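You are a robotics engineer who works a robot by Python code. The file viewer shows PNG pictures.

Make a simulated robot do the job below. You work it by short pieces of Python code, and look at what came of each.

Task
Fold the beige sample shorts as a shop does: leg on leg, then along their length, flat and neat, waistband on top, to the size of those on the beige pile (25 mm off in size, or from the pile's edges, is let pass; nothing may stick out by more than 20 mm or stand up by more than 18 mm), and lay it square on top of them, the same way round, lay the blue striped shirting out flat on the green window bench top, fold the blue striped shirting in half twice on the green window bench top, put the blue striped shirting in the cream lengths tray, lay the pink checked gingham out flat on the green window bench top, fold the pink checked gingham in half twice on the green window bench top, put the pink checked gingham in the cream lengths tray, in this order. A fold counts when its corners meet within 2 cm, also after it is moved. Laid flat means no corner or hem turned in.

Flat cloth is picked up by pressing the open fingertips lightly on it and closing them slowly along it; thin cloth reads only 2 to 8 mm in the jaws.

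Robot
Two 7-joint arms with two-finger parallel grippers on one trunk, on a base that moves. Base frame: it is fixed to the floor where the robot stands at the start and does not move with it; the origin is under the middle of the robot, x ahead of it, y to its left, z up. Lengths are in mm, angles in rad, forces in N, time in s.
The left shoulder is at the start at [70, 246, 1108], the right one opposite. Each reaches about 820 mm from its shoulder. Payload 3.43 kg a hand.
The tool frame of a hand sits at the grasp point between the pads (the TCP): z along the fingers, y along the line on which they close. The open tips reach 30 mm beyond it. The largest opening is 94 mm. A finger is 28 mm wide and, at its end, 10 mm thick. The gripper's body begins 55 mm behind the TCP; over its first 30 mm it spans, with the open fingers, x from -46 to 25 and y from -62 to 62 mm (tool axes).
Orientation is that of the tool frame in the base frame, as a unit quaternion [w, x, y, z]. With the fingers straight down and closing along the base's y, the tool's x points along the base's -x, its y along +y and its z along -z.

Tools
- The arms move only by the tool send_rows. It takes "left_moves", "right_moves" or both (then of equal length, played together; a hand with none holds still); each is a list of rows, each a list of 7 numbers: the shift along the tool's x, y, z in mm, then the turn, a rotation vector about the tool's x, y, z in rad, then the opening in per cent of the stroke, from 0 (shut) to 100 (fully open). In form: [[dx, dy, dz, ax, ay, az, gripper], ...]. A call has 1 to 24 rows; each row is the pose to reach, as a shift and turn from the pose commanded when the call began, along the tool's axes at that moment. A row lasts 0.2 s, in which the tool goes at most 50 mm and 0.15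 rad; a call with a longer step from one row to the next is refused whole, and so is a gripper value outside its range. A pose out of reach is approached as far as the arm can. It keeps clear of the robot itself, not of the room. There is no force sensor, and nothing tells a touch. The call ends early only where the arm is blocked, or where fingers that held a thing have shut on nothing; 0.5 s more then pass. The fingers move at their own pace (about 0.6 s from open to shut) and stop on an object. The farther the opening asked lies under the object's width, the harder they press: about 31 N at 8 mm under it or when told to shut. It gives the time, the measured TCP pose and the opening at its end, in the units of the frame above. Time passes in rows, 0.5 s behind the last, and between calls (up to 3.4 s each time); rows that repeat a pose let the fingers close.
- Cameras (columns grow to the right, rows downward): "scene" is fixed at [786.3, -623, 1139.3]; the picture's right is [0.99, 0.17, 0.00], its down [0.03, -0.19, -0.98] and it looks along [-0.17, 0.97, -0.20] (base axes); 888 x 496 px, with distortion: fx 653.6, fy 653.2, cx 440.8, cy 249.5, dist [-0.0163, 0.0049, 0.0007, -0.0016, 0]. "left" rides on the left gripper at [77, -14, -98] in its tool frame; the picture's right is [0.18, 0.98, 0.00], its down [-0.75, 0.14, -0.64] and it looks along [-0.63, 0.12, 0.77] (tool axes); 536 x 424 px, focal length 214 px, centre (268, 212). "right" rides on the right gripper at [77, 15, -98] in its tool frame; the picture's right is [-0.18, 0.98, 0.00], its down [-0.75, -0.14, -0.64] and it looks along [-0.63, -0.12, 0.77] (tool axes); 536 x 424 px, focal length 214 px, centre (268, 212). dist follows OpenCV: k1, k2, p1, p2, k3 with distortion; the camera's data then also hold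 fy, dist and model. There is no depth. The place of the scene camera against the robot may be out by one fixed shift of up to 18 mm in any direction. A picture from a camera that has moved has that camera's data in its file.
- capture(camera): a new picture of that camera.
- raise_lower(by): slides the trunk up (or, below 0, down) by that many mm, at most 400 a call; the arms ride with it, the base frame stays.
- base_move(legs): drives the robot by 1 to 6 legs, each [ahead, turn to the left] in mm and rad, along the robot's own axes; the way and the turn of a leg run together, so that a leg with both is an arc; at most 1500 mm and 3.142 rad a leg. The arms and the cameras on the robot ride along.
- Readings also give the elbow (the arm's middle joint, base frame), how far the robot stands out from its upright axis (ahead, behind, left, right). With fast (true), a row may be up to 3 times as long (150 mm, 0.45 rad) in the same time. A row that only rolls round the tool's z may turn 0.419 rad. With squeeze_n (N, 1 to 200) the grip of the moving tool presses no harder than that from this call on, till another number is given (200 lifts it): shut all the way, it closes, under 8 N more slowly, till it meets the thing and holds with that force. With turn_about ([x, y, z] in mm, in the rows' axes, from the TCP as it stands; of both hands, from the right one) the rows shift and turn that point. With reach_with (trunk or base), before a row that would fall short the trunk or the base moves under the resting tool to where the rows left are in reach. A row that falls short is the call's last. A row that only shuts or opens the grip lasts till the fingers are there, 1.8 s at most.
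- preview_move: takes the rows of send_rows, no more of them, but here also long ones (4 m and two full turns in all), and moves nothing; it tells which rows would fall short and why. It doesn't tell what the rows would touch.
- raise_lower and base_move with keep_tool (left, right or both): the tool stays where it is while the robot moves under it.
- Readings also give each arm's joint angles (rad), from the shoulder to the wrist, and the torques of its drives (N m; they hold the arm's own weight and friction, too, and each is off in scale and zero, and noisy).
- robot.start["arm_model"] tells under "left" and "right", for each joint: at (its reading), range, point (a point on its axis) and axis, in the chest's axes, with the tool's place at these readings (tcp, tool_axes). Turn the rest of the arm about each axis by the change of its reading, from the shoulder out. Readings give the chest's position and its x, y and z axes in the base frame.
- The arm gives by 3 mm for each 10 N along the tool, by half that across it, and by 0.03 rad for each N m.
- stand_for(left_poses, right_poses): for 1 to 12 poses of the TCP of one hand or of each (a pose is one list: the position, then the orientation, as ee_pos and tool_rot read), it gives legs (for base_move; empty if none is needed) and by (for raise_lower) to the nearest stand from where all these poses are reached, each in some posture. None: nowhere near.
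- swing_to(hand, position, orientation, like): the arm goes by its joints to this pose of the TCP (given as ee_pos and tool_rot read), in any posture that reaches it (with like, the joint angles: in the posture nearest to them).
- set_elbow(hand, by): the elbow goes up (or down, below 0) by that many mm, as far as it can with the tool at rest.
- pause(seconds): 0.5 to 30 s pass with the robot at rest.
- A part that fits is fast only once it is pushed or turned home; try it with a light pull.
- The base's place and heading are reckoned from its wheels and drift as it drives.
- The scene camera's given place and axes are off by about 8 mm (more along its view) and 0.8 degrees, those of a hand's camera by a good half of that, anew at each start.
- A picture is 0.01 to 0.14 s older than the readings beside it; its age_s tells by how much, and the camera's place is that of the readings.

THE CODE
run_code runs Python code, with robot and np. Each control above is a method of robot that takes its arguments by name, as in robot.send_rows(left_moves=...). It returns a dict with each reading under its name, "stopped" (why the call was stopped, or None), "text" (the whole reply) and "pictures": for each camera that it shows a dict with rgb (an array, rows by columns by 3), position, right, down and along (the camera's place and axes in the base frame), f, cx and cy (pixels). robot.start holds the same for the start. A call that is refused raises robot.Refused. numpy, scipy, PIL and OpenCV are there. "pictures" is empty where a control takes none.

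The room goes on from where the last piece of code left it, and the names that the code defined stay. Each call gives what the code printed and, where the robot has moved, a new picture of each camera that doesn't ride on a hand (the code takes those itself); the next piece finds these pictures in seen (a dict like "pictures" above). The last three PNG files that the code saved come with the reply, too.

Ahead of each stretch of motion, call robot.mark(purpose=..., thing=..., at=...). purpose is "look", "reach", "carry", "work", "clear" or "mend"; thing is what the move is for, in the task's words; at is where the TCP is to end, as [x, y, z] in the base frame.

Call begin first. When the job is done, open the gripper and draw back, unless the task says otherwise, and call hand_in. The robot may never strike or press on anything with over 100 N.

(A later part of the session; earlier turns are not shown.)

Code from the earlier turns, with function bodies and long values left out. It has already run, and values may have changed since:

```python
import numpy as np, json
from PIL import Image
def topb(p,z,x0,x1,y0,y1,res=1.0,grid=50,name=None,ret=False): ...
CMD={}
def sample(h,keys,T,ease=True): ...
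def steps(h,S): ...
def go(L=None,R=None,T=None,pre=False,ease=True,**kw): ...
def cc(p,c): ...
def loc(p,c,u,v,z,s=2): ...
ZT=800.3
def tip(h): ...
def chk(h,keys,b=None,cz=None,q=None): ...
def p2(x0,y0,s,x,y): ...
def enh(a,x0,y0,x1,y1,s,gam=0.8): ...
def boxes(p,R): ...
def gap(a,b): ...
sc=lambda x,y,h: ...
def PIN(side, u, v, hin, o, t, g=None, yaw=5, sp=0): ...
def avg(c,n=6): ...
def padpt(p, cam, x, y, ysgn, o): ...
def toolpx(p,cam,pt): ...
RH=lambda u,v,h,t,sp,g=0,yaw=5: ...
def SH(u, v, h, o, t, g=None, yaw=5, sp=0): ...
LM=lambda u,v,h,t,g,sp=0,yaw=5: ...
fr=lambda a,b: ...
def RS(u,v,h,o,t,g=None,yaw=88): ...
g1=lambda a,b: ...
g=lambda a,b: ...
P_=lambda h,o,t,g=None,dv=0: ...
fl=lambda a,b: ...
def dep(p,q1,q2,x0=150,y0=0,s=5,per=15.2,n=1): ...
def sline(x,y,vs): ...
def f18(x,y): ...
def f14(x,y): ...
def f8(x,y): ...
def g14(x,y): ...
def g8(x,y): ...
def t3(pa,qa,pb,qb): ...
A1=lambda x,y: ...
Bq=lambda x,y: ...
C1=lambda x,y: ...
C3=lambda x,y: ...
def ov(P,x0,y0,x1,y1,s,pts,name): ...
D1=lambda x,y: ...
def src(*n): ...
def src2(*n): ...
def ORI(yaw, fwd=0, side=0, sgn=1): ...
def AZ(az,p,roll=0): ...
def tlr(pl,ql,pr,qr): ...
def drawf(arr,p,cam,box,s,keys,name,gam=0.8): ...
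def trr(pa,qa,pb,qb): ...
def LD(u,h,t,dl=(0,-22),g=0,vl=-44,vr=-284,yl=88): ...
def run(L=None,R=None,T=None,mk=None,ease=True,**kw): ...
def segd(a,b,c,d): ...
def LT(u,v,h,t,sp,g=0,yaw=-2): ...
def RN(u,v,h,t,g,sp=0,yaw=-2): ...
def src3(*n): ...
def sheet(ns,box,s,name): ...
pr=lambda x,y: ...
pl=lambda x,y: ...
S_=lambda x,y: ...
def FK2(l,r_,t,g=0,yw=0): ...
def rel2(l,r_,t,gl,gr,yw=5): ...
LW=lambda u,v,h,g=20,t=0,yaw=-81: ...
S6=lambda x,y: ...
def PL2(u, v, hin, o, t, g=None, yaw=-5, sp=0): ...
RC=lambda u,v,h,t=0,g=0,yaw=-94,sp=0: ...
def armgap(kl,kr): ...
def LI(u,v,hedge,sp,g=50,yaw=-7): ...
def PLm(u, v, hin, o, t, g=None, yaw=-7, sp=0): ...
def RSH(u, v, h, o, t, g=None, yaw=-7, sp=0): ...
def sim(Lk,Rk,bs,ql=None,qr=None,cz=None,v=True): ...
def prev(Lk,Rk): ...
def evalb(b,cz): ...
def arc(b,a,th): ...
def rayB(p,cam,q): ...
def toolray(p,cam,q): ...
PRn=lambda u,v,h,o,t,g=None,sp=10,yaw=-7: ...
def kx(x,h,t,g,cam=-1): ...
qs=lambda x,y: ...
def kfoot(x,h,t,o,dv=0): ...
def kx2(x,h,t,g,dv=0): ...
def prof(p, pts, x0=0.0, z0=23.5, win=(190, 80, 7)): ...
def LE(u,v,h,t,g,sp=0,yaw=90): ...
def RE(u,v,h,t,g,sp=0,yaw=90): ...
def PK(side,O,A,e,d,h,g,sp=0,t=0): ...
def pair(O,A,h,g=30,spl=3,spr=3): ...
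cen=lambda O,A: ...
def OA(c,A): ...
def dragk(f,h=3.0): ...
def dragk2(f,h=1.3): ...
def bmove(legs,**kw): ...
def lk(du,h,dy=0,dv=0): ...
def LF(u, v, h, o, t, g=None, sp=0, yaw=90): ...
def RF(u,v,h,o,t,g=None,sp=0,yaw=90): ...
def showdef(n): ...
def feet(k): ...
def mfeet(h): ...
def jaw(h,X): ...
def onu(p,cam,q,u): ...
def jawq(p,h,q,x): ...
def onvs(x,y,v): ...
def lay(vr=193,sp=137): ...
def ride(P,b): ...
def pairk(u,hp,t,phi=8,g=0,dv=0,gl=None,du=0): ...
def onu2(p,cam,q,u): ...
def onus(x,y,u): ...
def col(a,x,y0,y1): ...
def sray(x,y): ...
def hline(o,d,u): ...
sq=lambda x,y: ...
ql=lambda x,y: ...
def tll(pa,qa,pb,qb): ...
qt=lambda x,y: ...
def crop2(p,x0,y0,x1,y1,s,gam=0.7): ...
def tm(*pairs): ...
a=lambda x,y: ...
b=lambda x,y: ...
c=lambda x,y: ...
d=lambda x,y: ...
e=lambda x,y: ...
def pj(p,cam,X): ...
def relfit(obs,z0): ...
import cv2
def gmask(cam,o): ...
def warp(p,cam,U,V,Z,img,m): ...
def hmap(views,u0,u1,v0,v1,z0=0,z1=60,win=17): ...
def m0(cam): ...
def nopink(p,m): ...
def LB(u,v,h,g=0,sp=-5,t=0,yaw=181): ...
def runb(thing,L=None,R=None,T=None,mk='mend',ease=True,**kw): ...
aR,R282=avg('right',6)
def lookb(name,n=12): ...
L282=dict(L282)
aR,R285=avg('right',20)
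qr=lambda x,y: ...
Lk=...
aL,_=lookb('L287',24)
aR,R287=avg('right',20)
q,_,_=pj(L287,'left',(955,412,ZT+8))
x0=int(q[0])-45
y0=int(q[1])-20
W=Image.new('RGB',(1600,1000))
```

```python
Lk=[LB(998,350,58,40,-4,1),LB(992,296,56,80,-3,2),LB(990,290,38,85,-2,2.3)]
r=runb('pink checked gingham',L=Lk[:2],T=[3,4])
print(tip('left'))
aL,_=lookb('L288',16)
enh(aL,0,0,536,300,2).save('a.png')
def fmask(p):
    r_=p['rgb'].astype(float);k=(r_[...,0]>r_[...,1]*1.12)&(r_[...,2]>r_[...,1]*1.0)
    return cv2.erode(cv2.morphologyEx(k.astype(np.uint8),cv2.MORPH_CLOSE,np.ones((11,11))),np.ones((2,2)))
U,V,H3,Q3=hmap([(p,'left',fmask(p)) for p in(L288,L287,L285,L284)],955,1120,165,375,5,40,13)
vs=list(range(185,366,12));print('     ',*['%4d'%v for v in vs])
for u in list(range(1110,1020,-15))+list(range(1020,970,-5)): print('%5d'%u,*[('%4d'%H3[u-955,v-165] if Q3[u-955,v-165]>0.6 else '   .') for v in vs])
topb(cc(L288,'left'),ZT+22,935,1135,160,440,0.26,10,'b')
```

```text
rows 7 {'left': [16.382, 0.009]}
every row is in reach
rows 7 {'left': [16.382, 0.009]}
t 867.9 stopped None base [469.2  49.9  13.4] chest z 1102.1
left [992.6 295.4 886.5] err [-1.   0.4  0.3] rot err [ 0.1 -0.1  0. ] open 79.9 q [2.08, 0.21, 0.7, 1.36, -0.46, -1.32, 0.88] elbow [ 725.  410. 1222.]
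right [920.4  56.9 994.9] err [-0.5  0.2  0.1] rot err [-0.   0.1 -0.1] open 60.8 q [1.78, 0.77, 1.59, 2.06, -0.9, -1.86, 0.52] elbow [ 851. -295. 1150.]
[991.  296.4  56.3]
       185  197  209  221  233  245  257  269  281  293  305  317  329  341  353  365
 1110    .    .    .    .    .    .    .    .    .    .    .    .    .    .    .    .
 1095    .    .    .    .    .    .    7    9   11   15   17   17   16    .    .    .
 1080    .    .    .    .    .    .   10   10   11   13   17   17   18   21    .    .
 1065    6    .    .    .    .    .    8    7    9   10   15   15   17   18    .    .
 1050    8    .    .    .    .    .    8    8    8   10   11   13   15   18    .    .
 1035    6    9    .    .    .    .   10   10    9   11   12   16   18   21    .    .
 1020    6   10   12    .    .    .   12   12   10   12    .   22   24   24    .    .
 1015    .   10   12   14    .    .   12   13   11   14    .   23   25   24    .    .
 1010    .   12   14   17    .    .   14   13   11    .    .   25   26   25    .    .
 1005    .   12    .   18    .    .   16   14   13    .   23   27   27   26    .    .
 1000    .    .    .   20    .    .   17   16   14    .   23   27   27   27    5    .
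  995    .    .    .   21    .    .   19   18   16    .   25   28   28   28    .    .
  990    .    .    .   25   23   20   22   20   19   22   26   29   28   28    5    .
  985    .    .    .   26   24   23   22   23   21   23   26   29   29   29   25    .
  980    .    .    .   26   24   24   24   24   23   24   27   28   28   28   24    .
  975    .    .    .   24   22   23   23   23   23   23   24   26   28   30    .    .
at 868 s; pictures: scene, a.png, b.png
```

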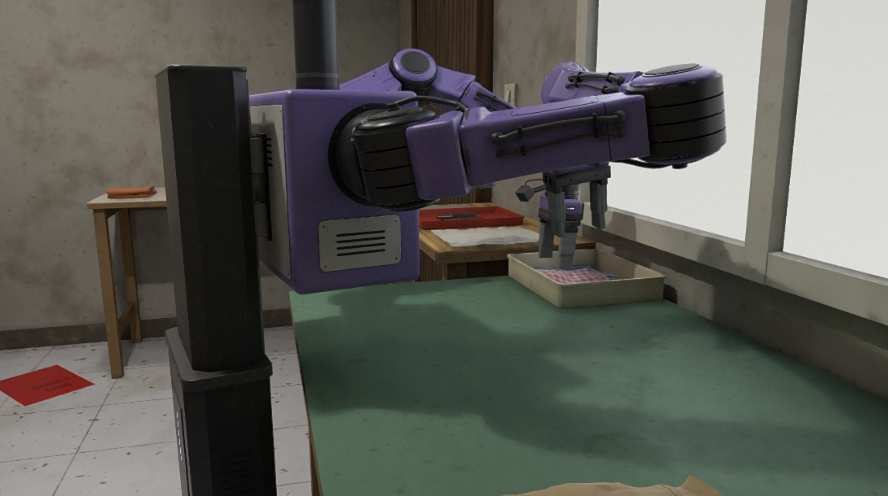

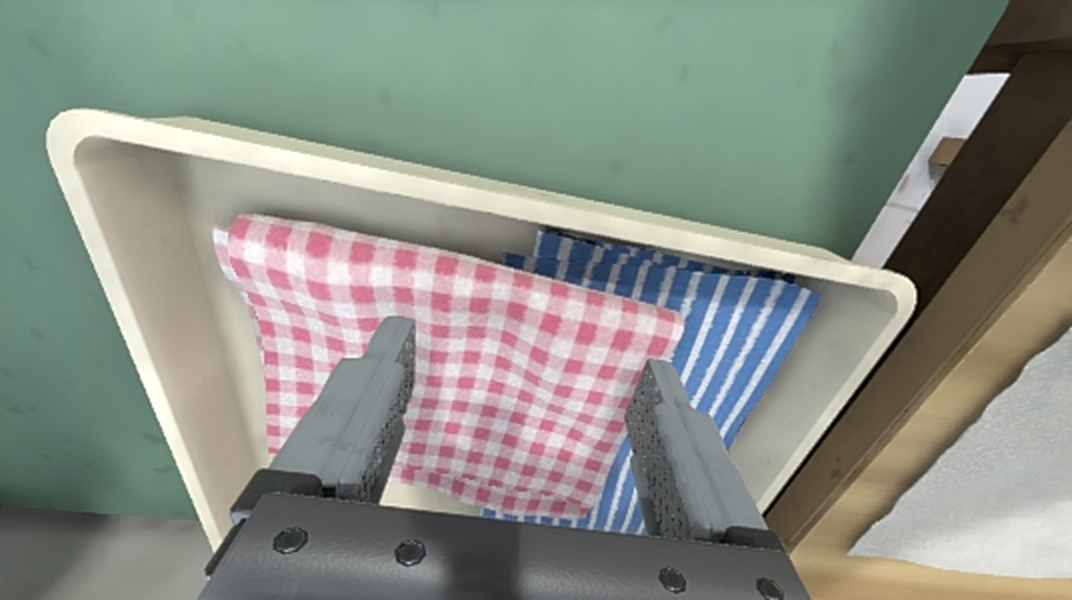

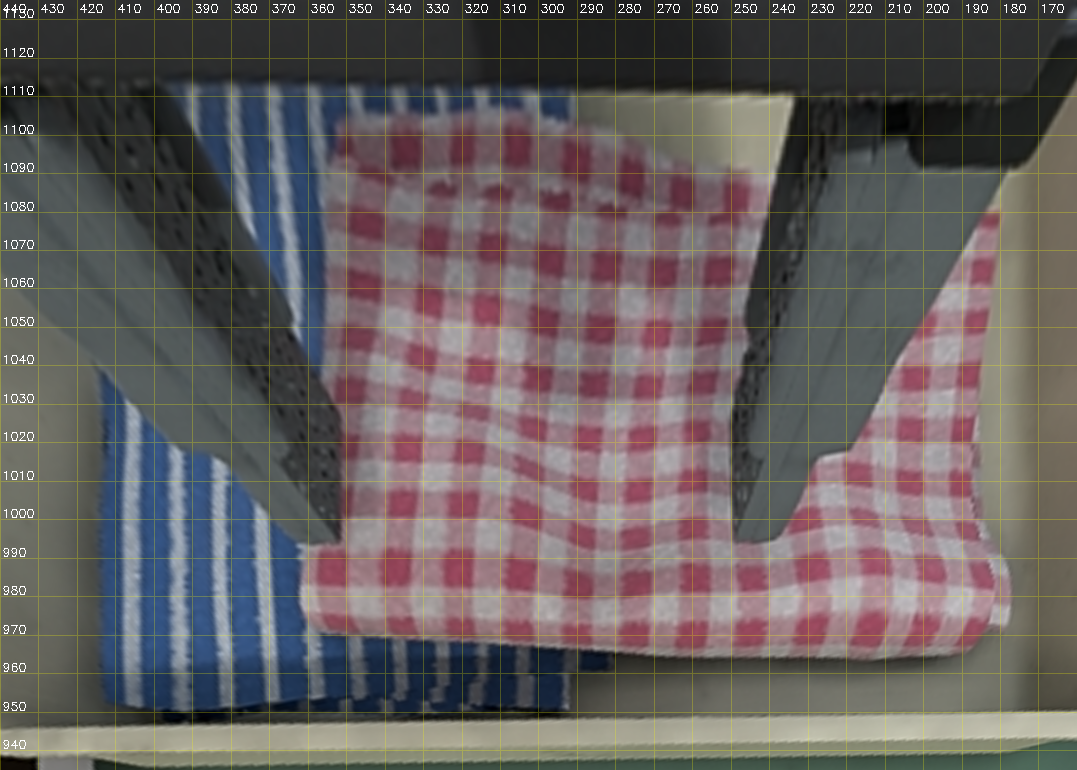

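```python
Lk=[LB(985,290,33,85,-2,3),LB(985,290,21,85,-2,3),LB(992,290,18.8,85,-2,3),LB(999.5,290,17.5,85,-2,3)]
r=runb('pink checked gingham',L=Lk,T=[3,3,3,3],ease=False)
print(tip('left'))
aL,_=lookb('L289',14);aR,R289=avg('right',14)
enh(aL,0,60,536,300,2).save('a.png')
topb(cc(L289,'left'),ZT+15,935,1135,160,440,0.26,10,'b')
W=Image.new('RGB',(1500,800));W.paste(enh(R287['rgb'].astype(float),215,180,305,270,8,0.8),(0,0));W.paste(enh(aR,215,180,305,270,8,0.8),(750,0));W.save('c.png')
```

```text
rows 12 {'left': [8.354, 0.008]}
every row is in reach
rows 12 {'left': [8.354, 0.008]}
t 871.2 stopped None base [469.2  49.9  13.4] chest z 1102.7
left [1000.2  288.7  847.8] err [-0.4  0.3  0.1] rot err [ 0.1 -0.2  0.1] open 82.9 q [1.99, 0.16, 0.69, 1.31, -0.53, -1.24, 0.88] elbow [ 738.  399. 1200.]
right [920.4  56.9 994.9] err [-0.5  0.2  0.1] rot err [-0.   0.1 -0.1] open 60.8 q [1.78, 0.77, 1.59, 2.06, -0.9, -1.86, 0.52] elbow [ 851. -295. 1150.]
[999.2 290.3  17.6]
at 871 s; pictures: scene, a.png, b.png, c.png
```

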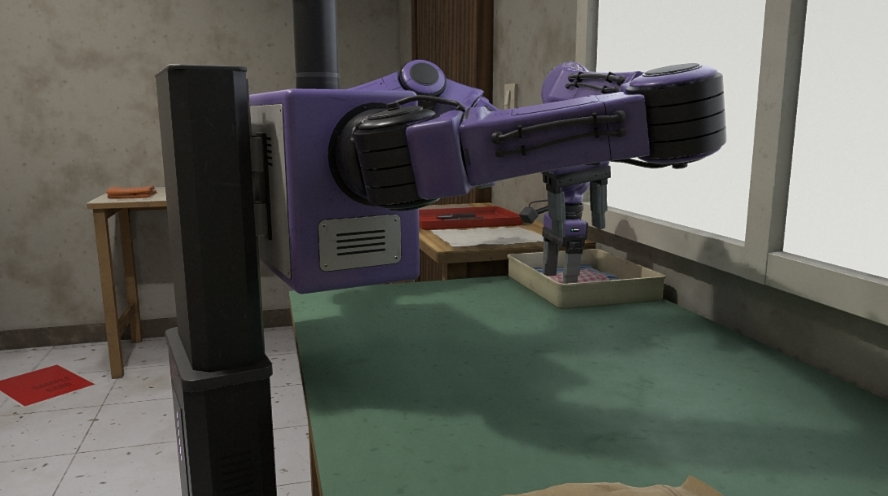

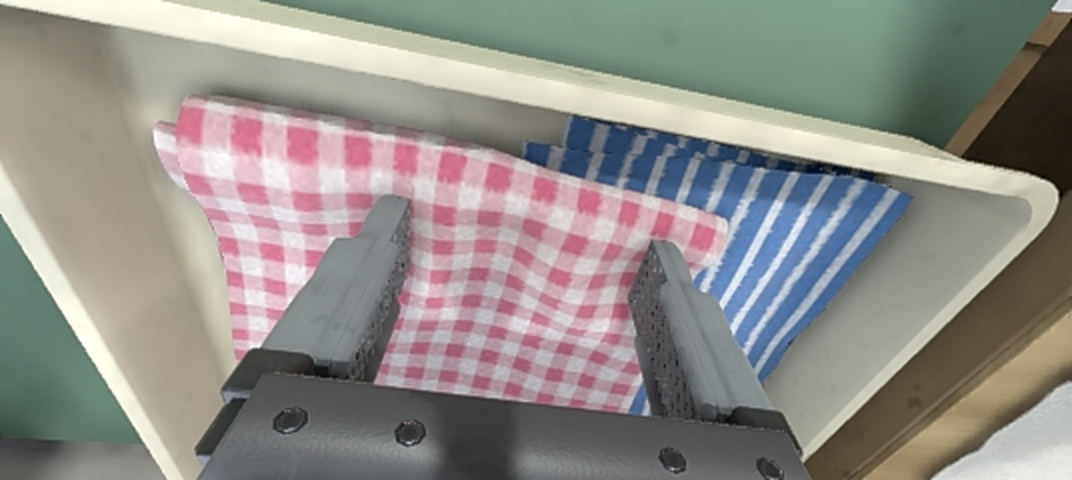

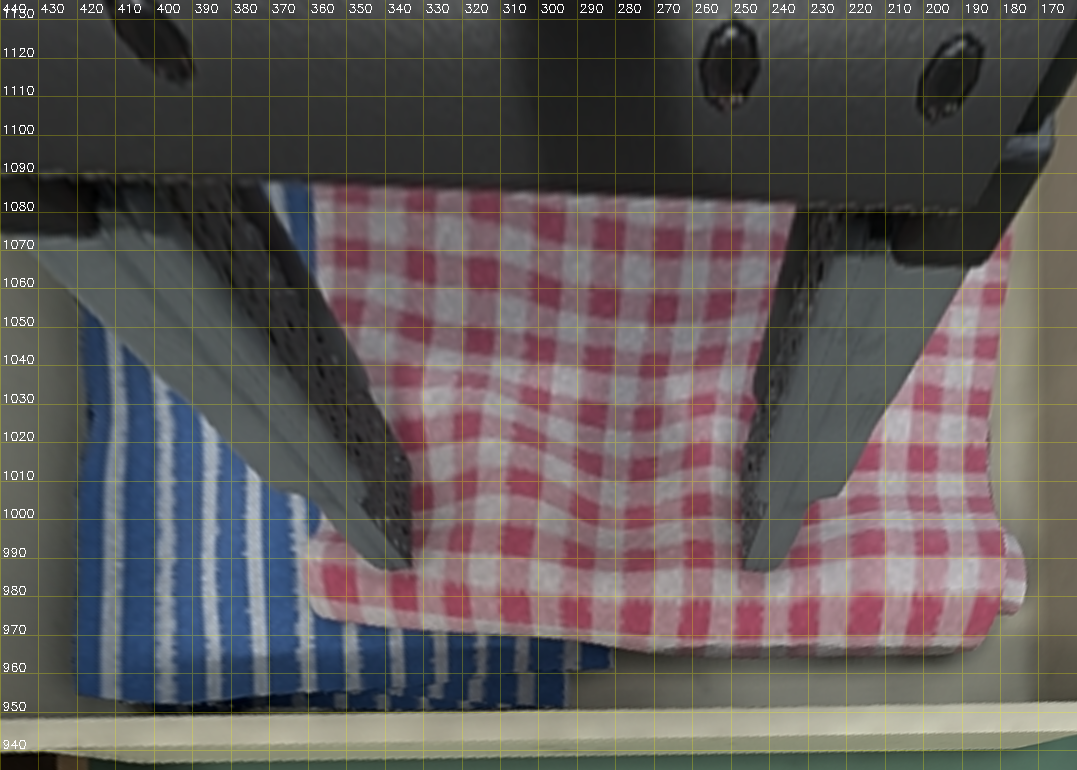

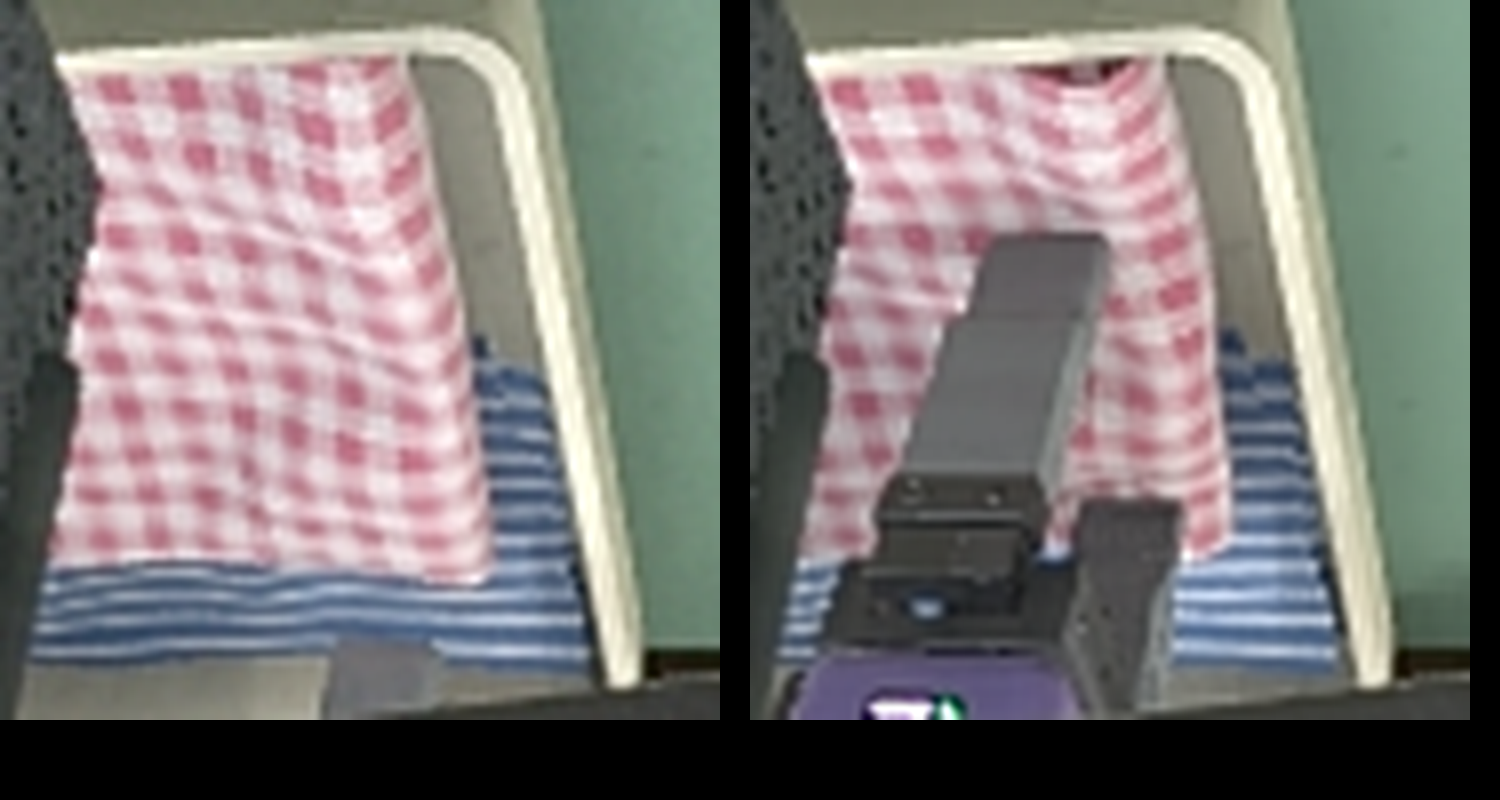

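```python
r=runb('pink checked gingham',L=[LB(1000.5,290,12.5,85,-1,3),LB(1000.5,290,9.4,85,0,3),LB(1000.5,290,9.4,85,0,3)],T=[2,2,1],ease=False)
print(tip('left'))
aL,_=lookb('L290',10);aR,R290=avg('right',10)
topb(cc(L290,'left'),ZT+10,935,1135,160,440,0.26,10,'a')
r=runb('pink checked gingham',L=[LB(1000,290,30,85,-2,3),LB(1003,294,72,85,-3,2)],T=[2,3],mk='clear')
aL,_=lookb('L291',20);aR,R291=avg('right',10)
topb(cc(L291,'left'),ZT+15,935,1135,160,440,0.26,10,'b')
q,_,_=pj(L291,'left',(1103,350,ZT+20));x0=int(q[0])-40;y0=int(q[1])-25;print(x0,y0,q)
q2,_,_=pj(L288,'left',(1103,350,ZT+20));print(q2)
W=Image.new('RGB',(1500,600));W.paste(enh(L288['rgb'].astype(float),int(q2[0])-40,int(q2[1])-25,int(q2[0])+20,int(q2[1])+15,12,0.9),(0,0));W.paste(enh(aL,x0,y0,x0+60,y0+40,12,0.9),(750,0));W.save('c.png')
```

```text
rows 5 {'left': [2.505, 0.009]}
every row is in reach
rows 5 {'left': [2.505, 0.009]}
t 873.2 stopped None base [469.2  49.9  13.4] chest z 1102.8
left [999.2 288.6 841.4] err [-1.4  0.2  1.7] rot err [ 0.4 -0.2 -0. ] open 82.9 q [2.0, 0.16, 0.67, 1.35, -0.58, -1.18, 0.88] elbow [ 738.  400. 1202.]
right [919.9  56.8 995.1] err [-1.  -0.   0.3] rot err [-0.   0.1 -0.1] open 60.8 q [1.78, 0.77, 1.59, 2.06, -0.9, -1.86, 0.52] elbow [ 851. -295. 1150.]
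[999.2 290.4  11.2]
rows 5 {'left': [16.563, 0.018]}
every row is in reach
rows 5 {'left': [16.563, 0.018]}
t 874.8 stopped None base [469.2  49.9  13.4] chest z 1101.8
left [1003.6  293.4  902.6] err [-1.   0.5  0.4] rot err [ 0.2 -0.2 -0.2] open 86.1 q [2.08, 0.2, 0.73, 1.3, -0.43, -1.39, 0.88] elbow [ 726.  406. 1222.]
right [920.5  56.9 994.8] err [-0.4  0.1 -0. ] rot err [-0.   0.1 -0.1] open 60.8 q [1.78, 0.77, 1.59, 2.06, -0.9, -1.86, 0.52] elbow [ 851. -295. 1150.]
252 215 [292.06450467 240.79424122]
[289.623872   256.97577013]
at 875 s; pictures: scene, a.png, b.png, c.png
```

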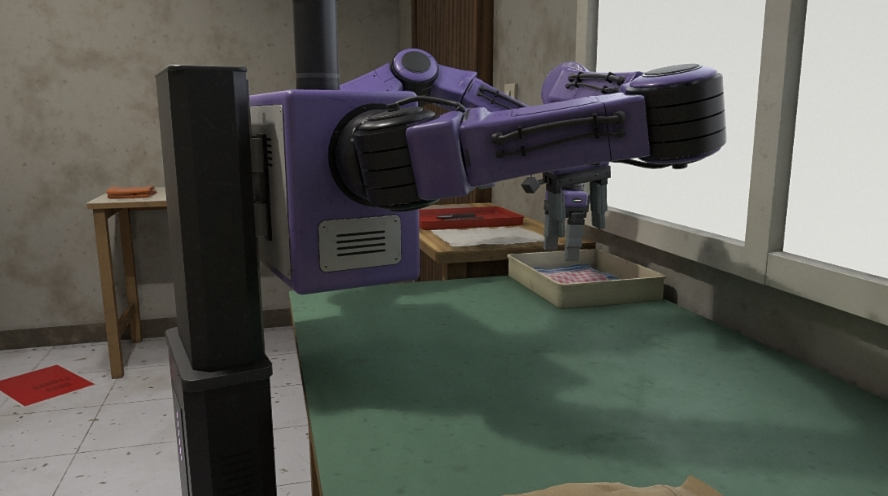

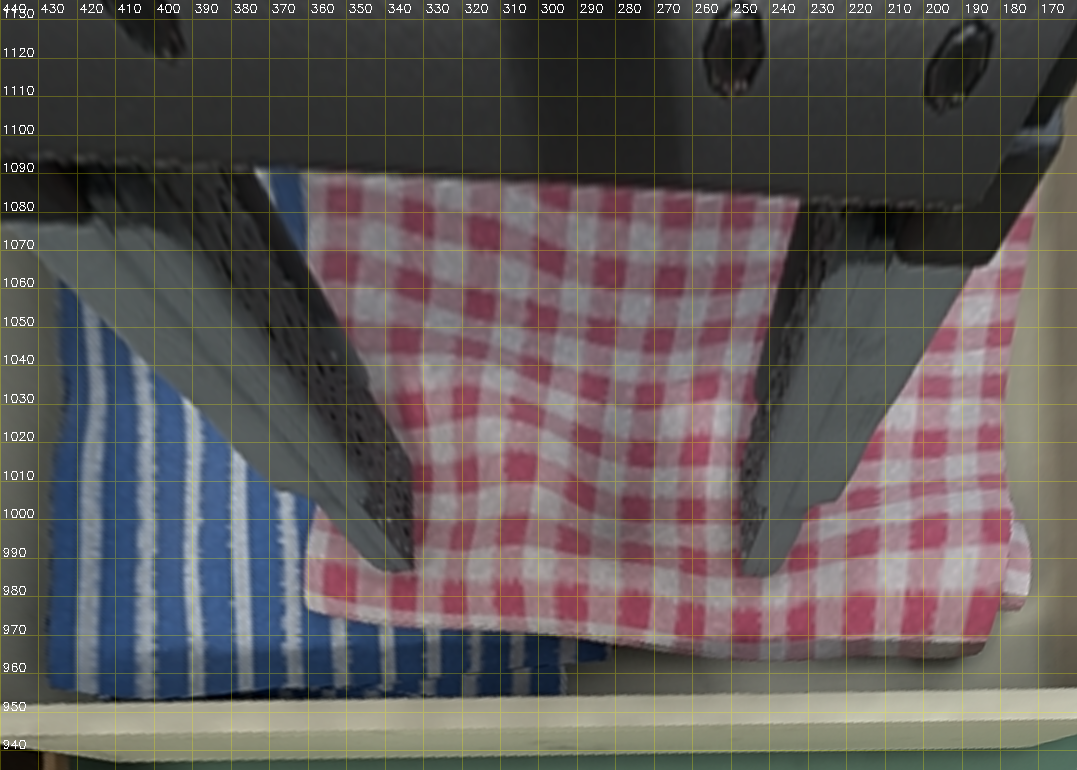

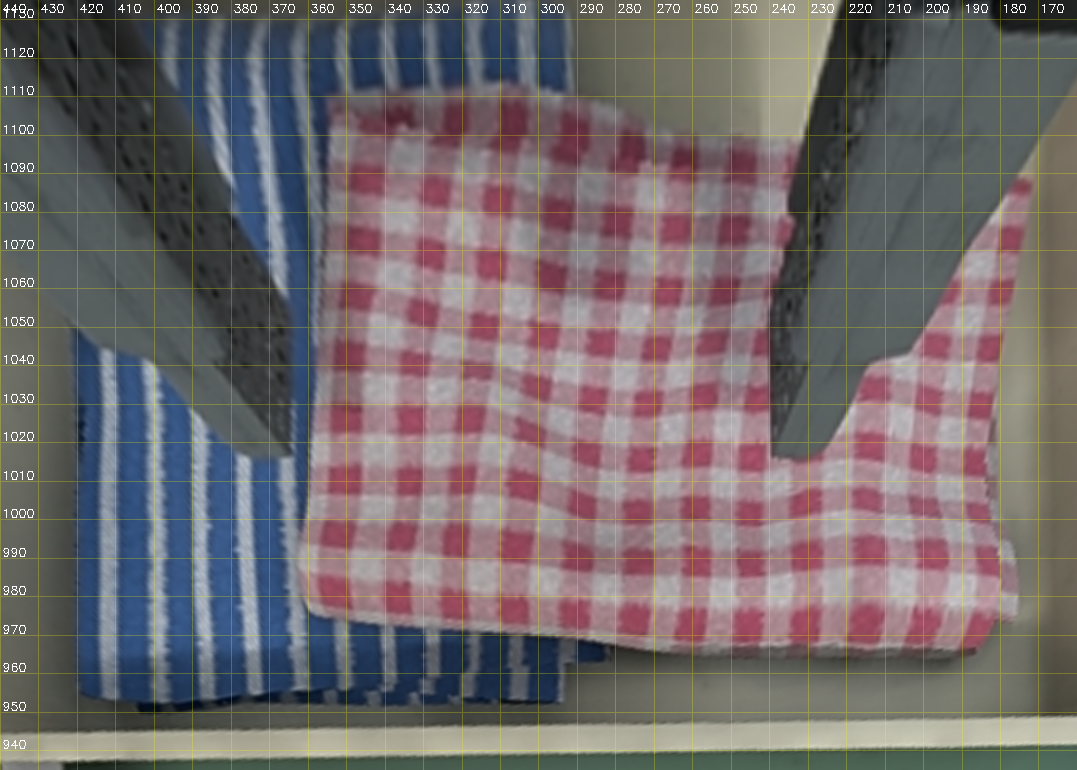

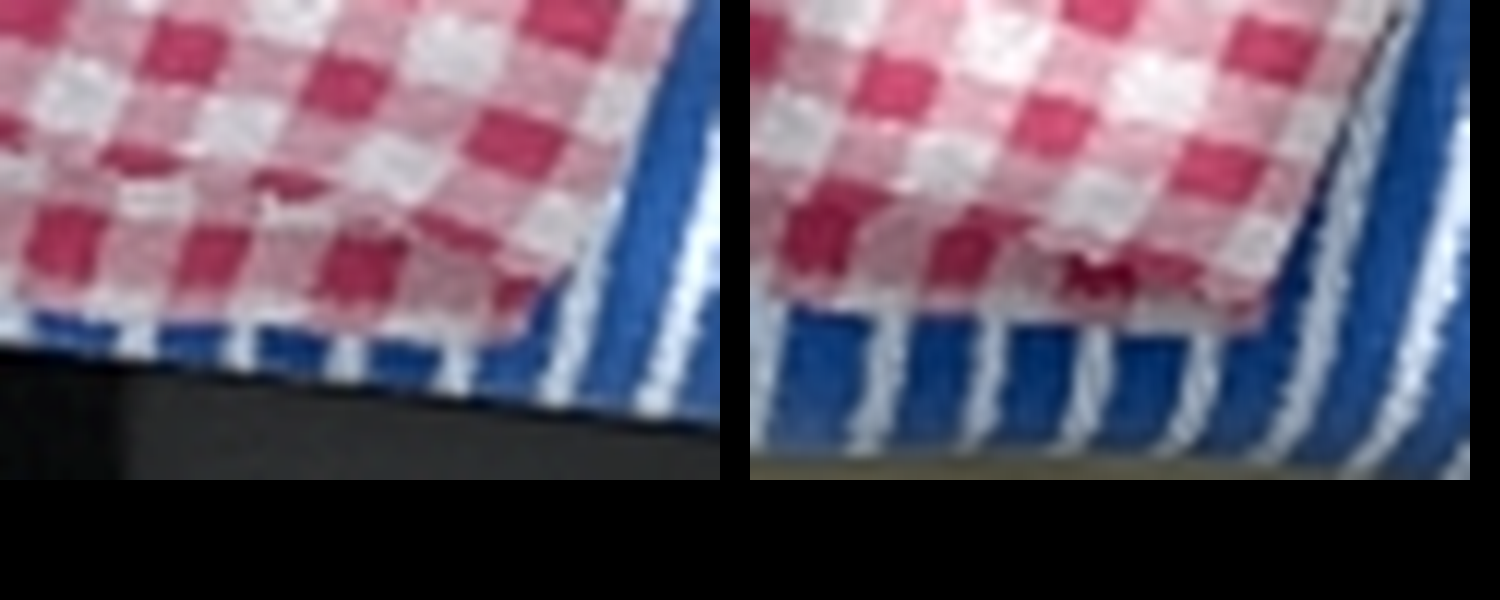

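```python
print('rim outer',[loc(L288,'left',*q,ZT+52)[:2].tolist() for q in((470,184),(620,214))],'inner',[loc(L288,'left',*q,ZT+52)[:2].tolist() for q in((466,211),(616,240))])
print('inner sheet end',[(z,loc(L287,'left',*(2*(pj(L287,'left',(954,296,ZT+9))[0])),ZT+z)[:2].tolist()) for z in(9,15)])
Lk=[LB(985,298,76,55,-2,1,yaw=212),LB(948,308,72,24,0,0,yaw=262),LB(940.5,311,62,20,0,0,yaw=271),LB(940.5,311,34,20,0,0,yaw=271)]
chk('left',Lk)
T=[5,7,2,3]
SL=sample('left',Lk,T);print(steps('left',SL),[gap(a,CMD['right']) for a in SL],[armgap(a,CMD['right']) for a in Lk])
print('low',[round(boxes(a[0],a[1])[:,2].min()-ZT) for a in SL])
r=go(L=Lk,T=T,pre=True)
```

```text
rim outer [[936.0, 268.0], [935.1, 312.6]] inner [[943.2, 267.7], [942.3, 313.7]]
inner sheet end [(9, [953.9, 295.8]), (15, [952.9, 298.5])]
left [986. 298. 906.] q [ 2.19  0.19  0.6   1.42 -0.33 -1.25  1.31] err 0.0 elbow [ 712.  401. 1249.]
left [948. 308. 902.] q [ 2.4   0.08  0.36  1.65 -0.14 -0.98  1.96] err 0.0 elbow [ 688.  367. 1296.]
left [940. 311. 892.] q [ 2.41  0.05  0.32  1.68 -0.11 -0.92  2.06] err 0.0 elbow [ 688.  360. 1298.]
left [940. 311. 864.] q [ 2.35  0.03  0.31  1.67 -0.14 -0.85  2.05] err 0.0 elbow [ 701.  358. 1284.]
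(np.float64(11.23341213553988), 0.13564699623411292) [144, 141, 133, 126, 120, 114, 110, 107, 107, 109, 112, 115, 118, 120, 123, 128, 132] [(265, 0, 0), (263, 0, 0), (264, 0, 0), (260, 0, 0)]
low [72, 73, 74, 75, 75, 75, 75, 75, 74, 74, 73, 72, 68, 62, 53, 42, 34]
rows 17 {'left': [11.233, 0.136]}
every row is in reach
at 875 s; pictures: scene
```

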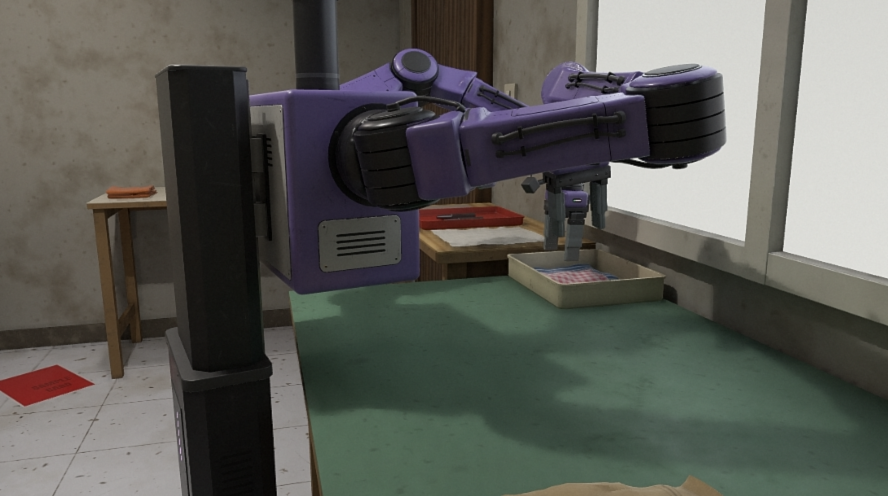

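```python
def LS(u,v,h,yaw=271): return LB(u-13,v,h,26,0,0,yaw=yaw)   # u: face of the inner pad
Lk=[LB(985,298,76,55,-2,1,yaw=212),LB(945,308,72,30,0,0,yaw=262),LS(950.5,311,62),LS(950.5,311,30)]
r=runb('blue striped shirting',L=Lk,T=[5,7,2,3])
print(tip('left'))
aL,_=lookb('L292',16)
enh(aL,0,0,536,300,2).save('a.png')
topb(cc(L292,'left'),ZT+12,915,1015,265,430,0.16,10,'b')
q,_,_=pj(L292,'left',(1103,350,ZT+20));print(q);x0=max(int(q[0])-30,0);y0=int(q[1])-25;print(x0,y0)
enh(aL,x0,y0,x0+60,y0+50,14,0.9).save('c.png')
```

```text
rows 17 {'left': [12.982, 0.136]}
every row is in reach
rows 17 {'left': [12.982, 0.136]}
t 878.8 stopped None base [469.2  49.9  13.4] chest z 1101.4
left [937.  311.2 860.4] err [-0.5  0.2  0.1] rot err [-0.1 -0.1  0. ] open 25.9 q [2.33, 0.06, 0.34, 1.69, -0.21, -0.85, 2.1] elbow [ 700.  370. 1281.]
right [920.4  56.9 994.9] err [-0.5  0.2  0.1] rot err [-0.   0.1 -0.1] open 60.8 q [1.78, 0.77, 1.59, 2.06, -0.9, -1.86, 0.52] elbow [ 851. -295. 1150.]
[937.1 311.1  30.1]
[ 44.44305679 184.67237108]
14 159
at 879 s; pictures: scene, a.png, b.png, c.png
```

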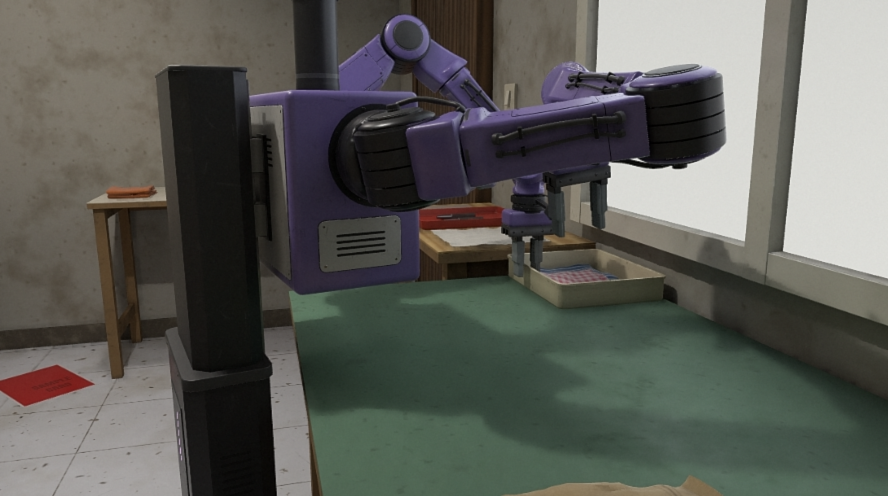

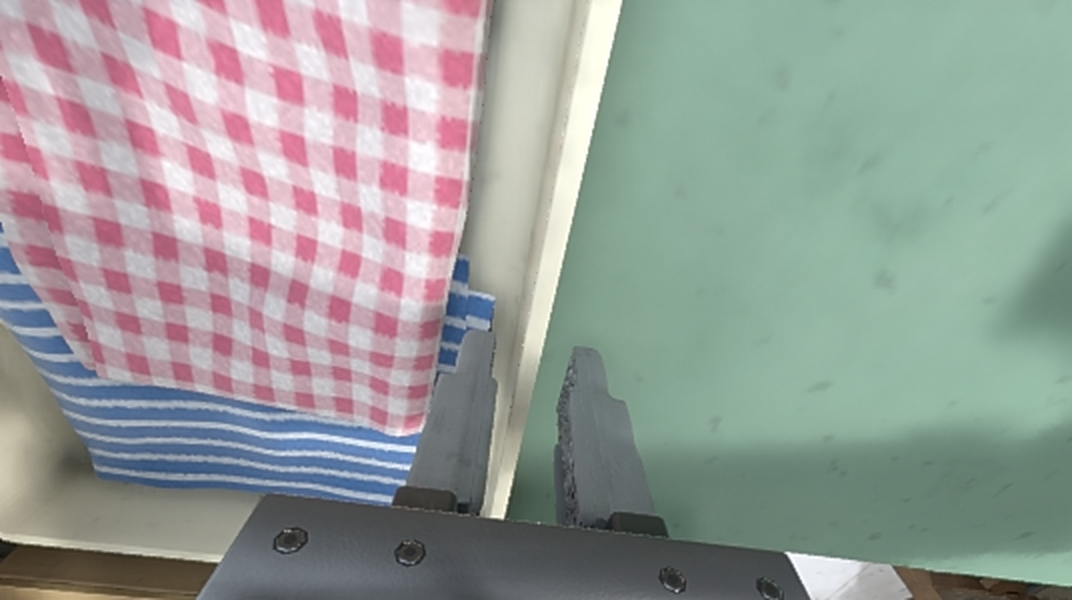

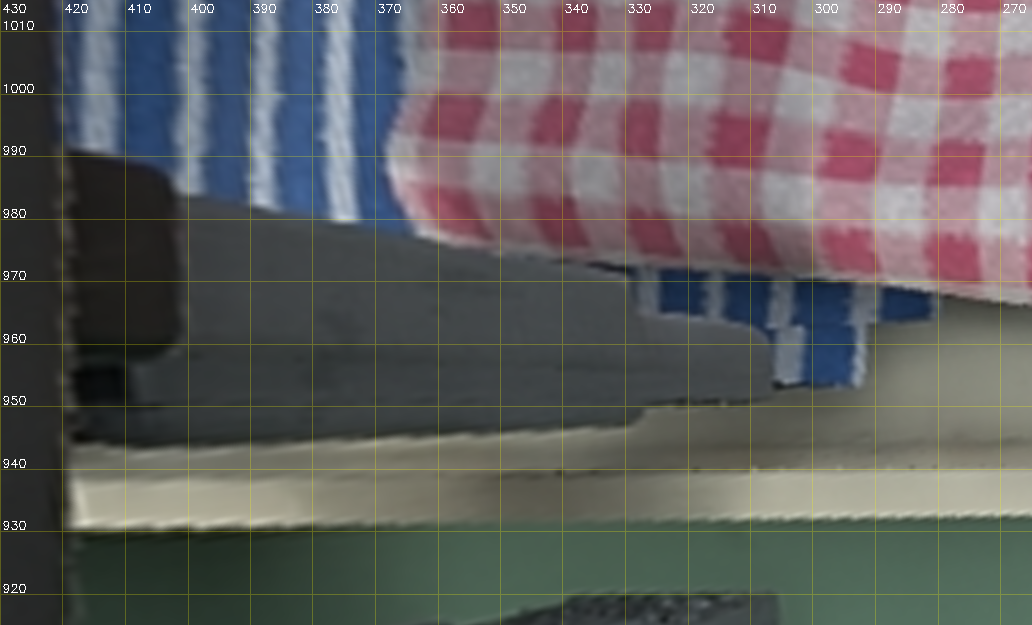

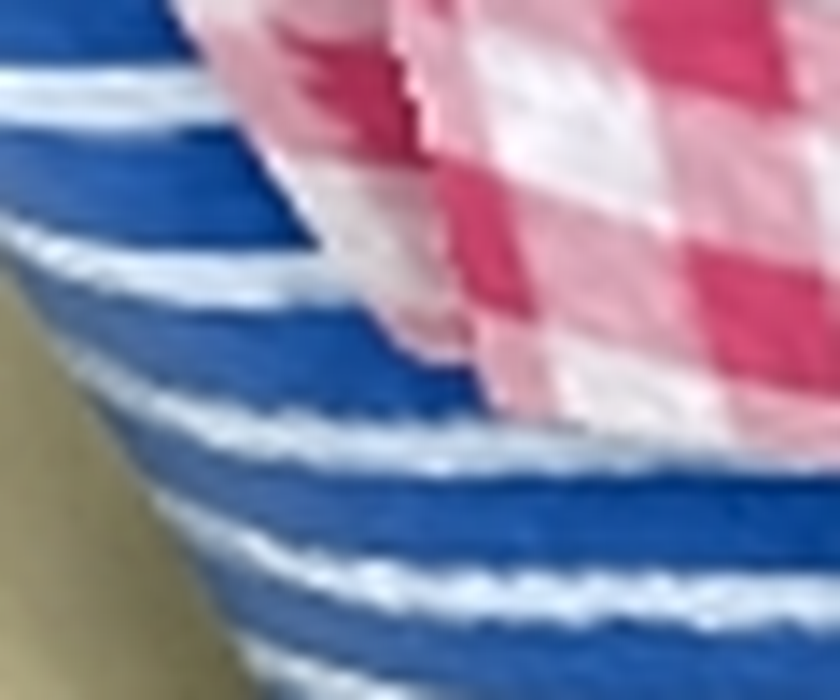

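```python
Lk=[LS(949.5,309,18),LS(949.5,309,5.4),LS(949.5,309,5.2),LS(949.5,303,5.2)]
r=runb('blue striped shirting',L=Lk,T=[2,3,1,4],ease=False)
print(tip('left'))
aL,_=lookb('L293',16);aR,R293=avg('right',12)
topb(cc(L292,'left'),ZT+10,935,1065,265,440,0.17,10,'a');topb(cc(L293,'left'),ZT+10,935,1065,265,440,0.17,10,'b')
enh(aL,0,60,400,300,3).save('c.png')
```

```text
rows 10 {'left': [6.103, 0.0]}
every row is in reach
rows 10 {'left': [6.103, 0.0]}
t 881.2 stopped None base [469.2  49.9  13.4] chest z 1101.4
left [935.6 302.9 836.4] err [-0.9 -0.1  0.9] rot err [-0.1 -0.1  0. ] open 25.9 q [2.28, 0.03, 0.33, 1.68, -0.22, -0.79, 2.1] elbow [ 712.  362. 1270.]
right [920.3  57.  994.9] err [-0.6  0.2  0.1] rot err [-0.   0.1 -0.1] open 60.8 q [1.78, 0.77, 1.59, 2.06, -0.9, -1.86, 0.52] elbow [ 851. -295. 1150.]
[935.6 302.9   6.1]
at 881 s; pictures: scene, a.png, b.png, c.png
```

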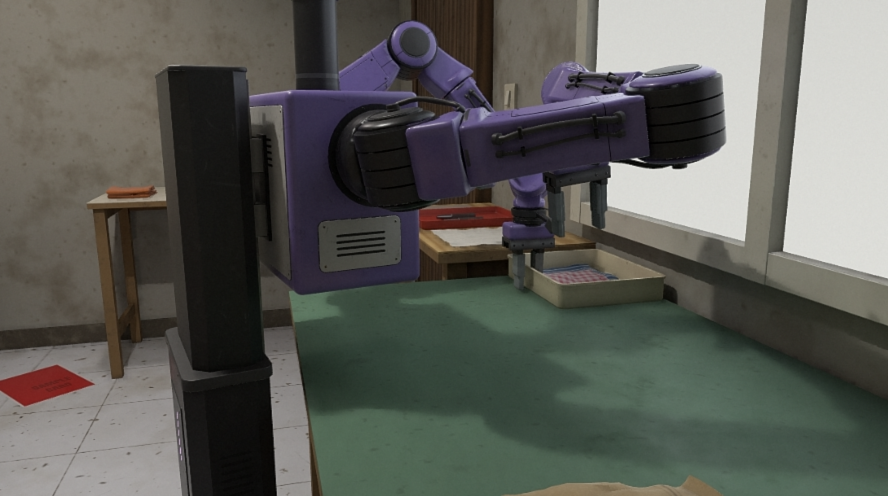

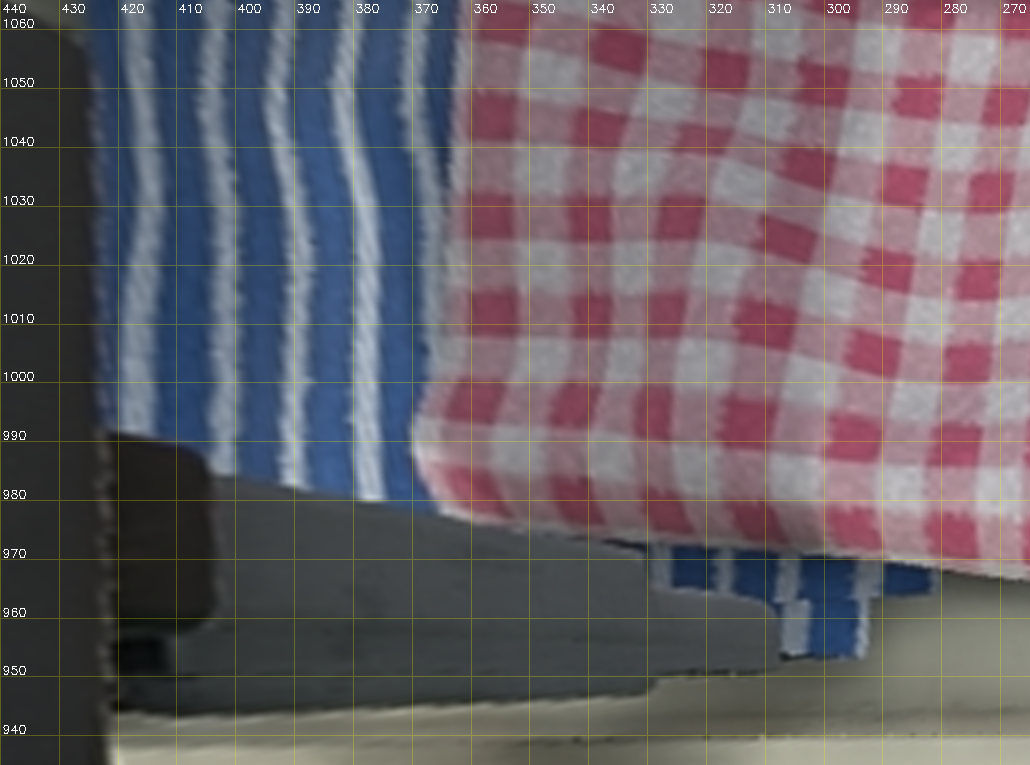

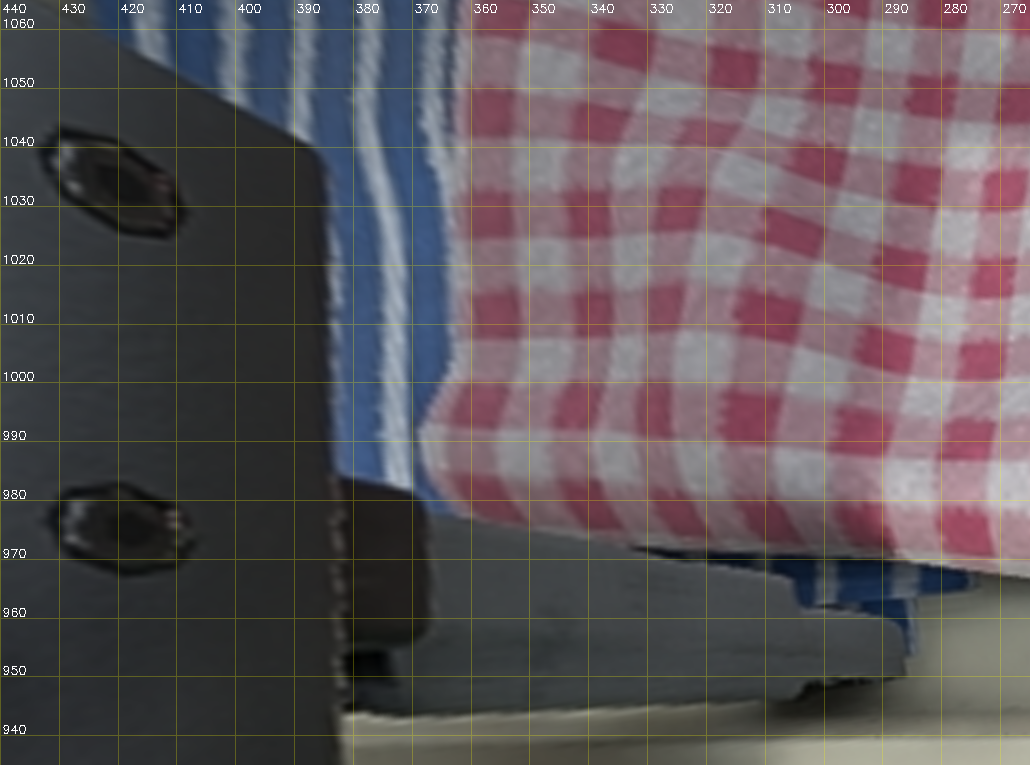

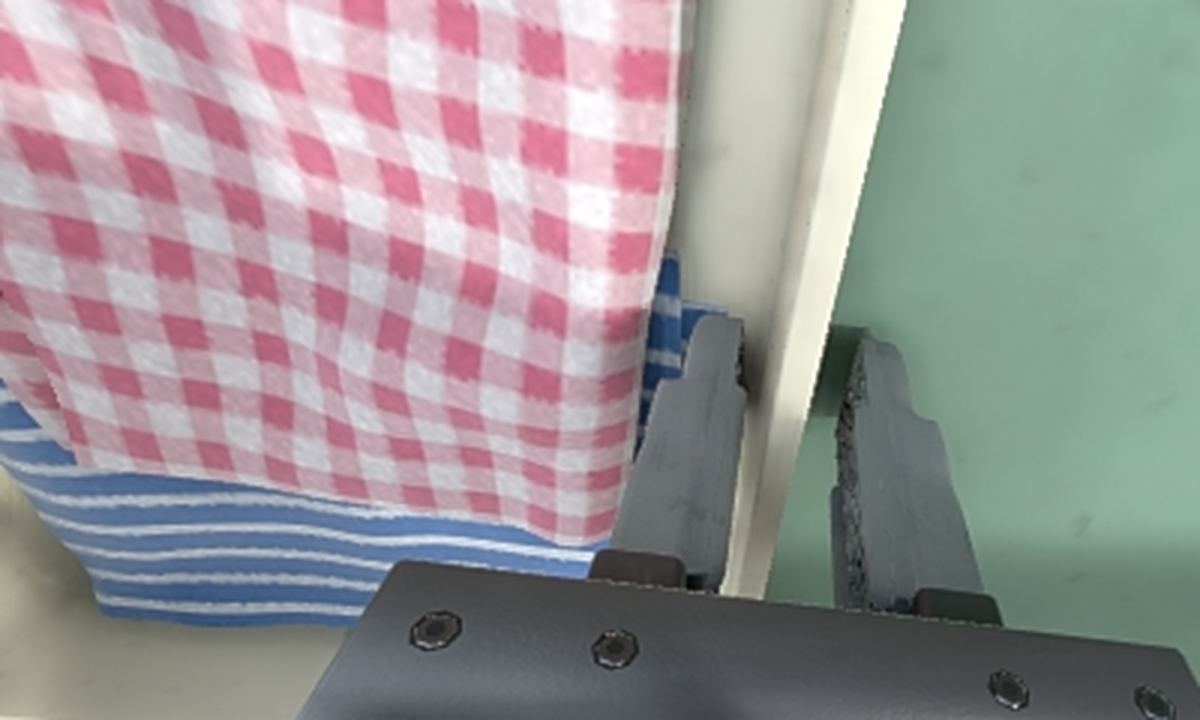

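```python
Lk=[LS(949.5,303,14),LS(950,304,62),LB(965,335,78,26,0,0,yaw=271),LB(1000,385,72,26,0,0,yaw=271)]
r=runb('blue striped shirting',L=Lk,T=[2,3,3,3],mk='clear')
print(tip('left'))
aL,_=lookb('L294',24);aR,R294=avg('right',20)
enh(aL,0,0,536,300,2).save('a.png')
q,_,_=pj(L294,'left',(955,412,ZT+8));x0=int(q[0])-35;y0=int(q[1])-35;print(x0,y0)
W=Image.new('RGB',(1600,900));W.paste(enh(aL,x0,y0,x0+55,y0+62,14,0.5),(0,0));W.paste(enh(aR,255,232,305,272,16,0.7),(800,0));W.save('b.png')
q,_,_=pj(L294,'left',(1103,350,ZT+20));x0=max(int(q[0])-25,0);y0=int(q[1])-25;print(x0,y0)
enh(aL,x0,y0,x0+50,y0+45,16,0.9).save('c.png')
```

```text
rows 11 {'left': [24.088, 0.0]}
every row is in reach
rows 11 {'left': [24.088, 0.0]}
t 884.0 stopped None base [469.2  49.9  13.4] chest z 1102.1
left [998.8 385.8 902.7] err [-1.2  0.8  0.4] rot err [-0.2 -0.1  0. ] open 25.9 q [2.24, 0.18, 0.34, 1.35, -0.14, -1.15, 2.01] elbow [ 706.  405. 1257.]
right [920.3  56.9 994.9] err [-0.6  0.1  0.1] rot err [-0.   0.1 -0.1] open 60.8 q [1.78, 0.77, 1.59, 2.06, -0.9, -1.86, 0.52] elbow [ 851. -295. 1150.]
[998.8 385.7  72.4]
265 146
112 60
at 884 s; pictures: scene, a.png, b.png, c.png
```

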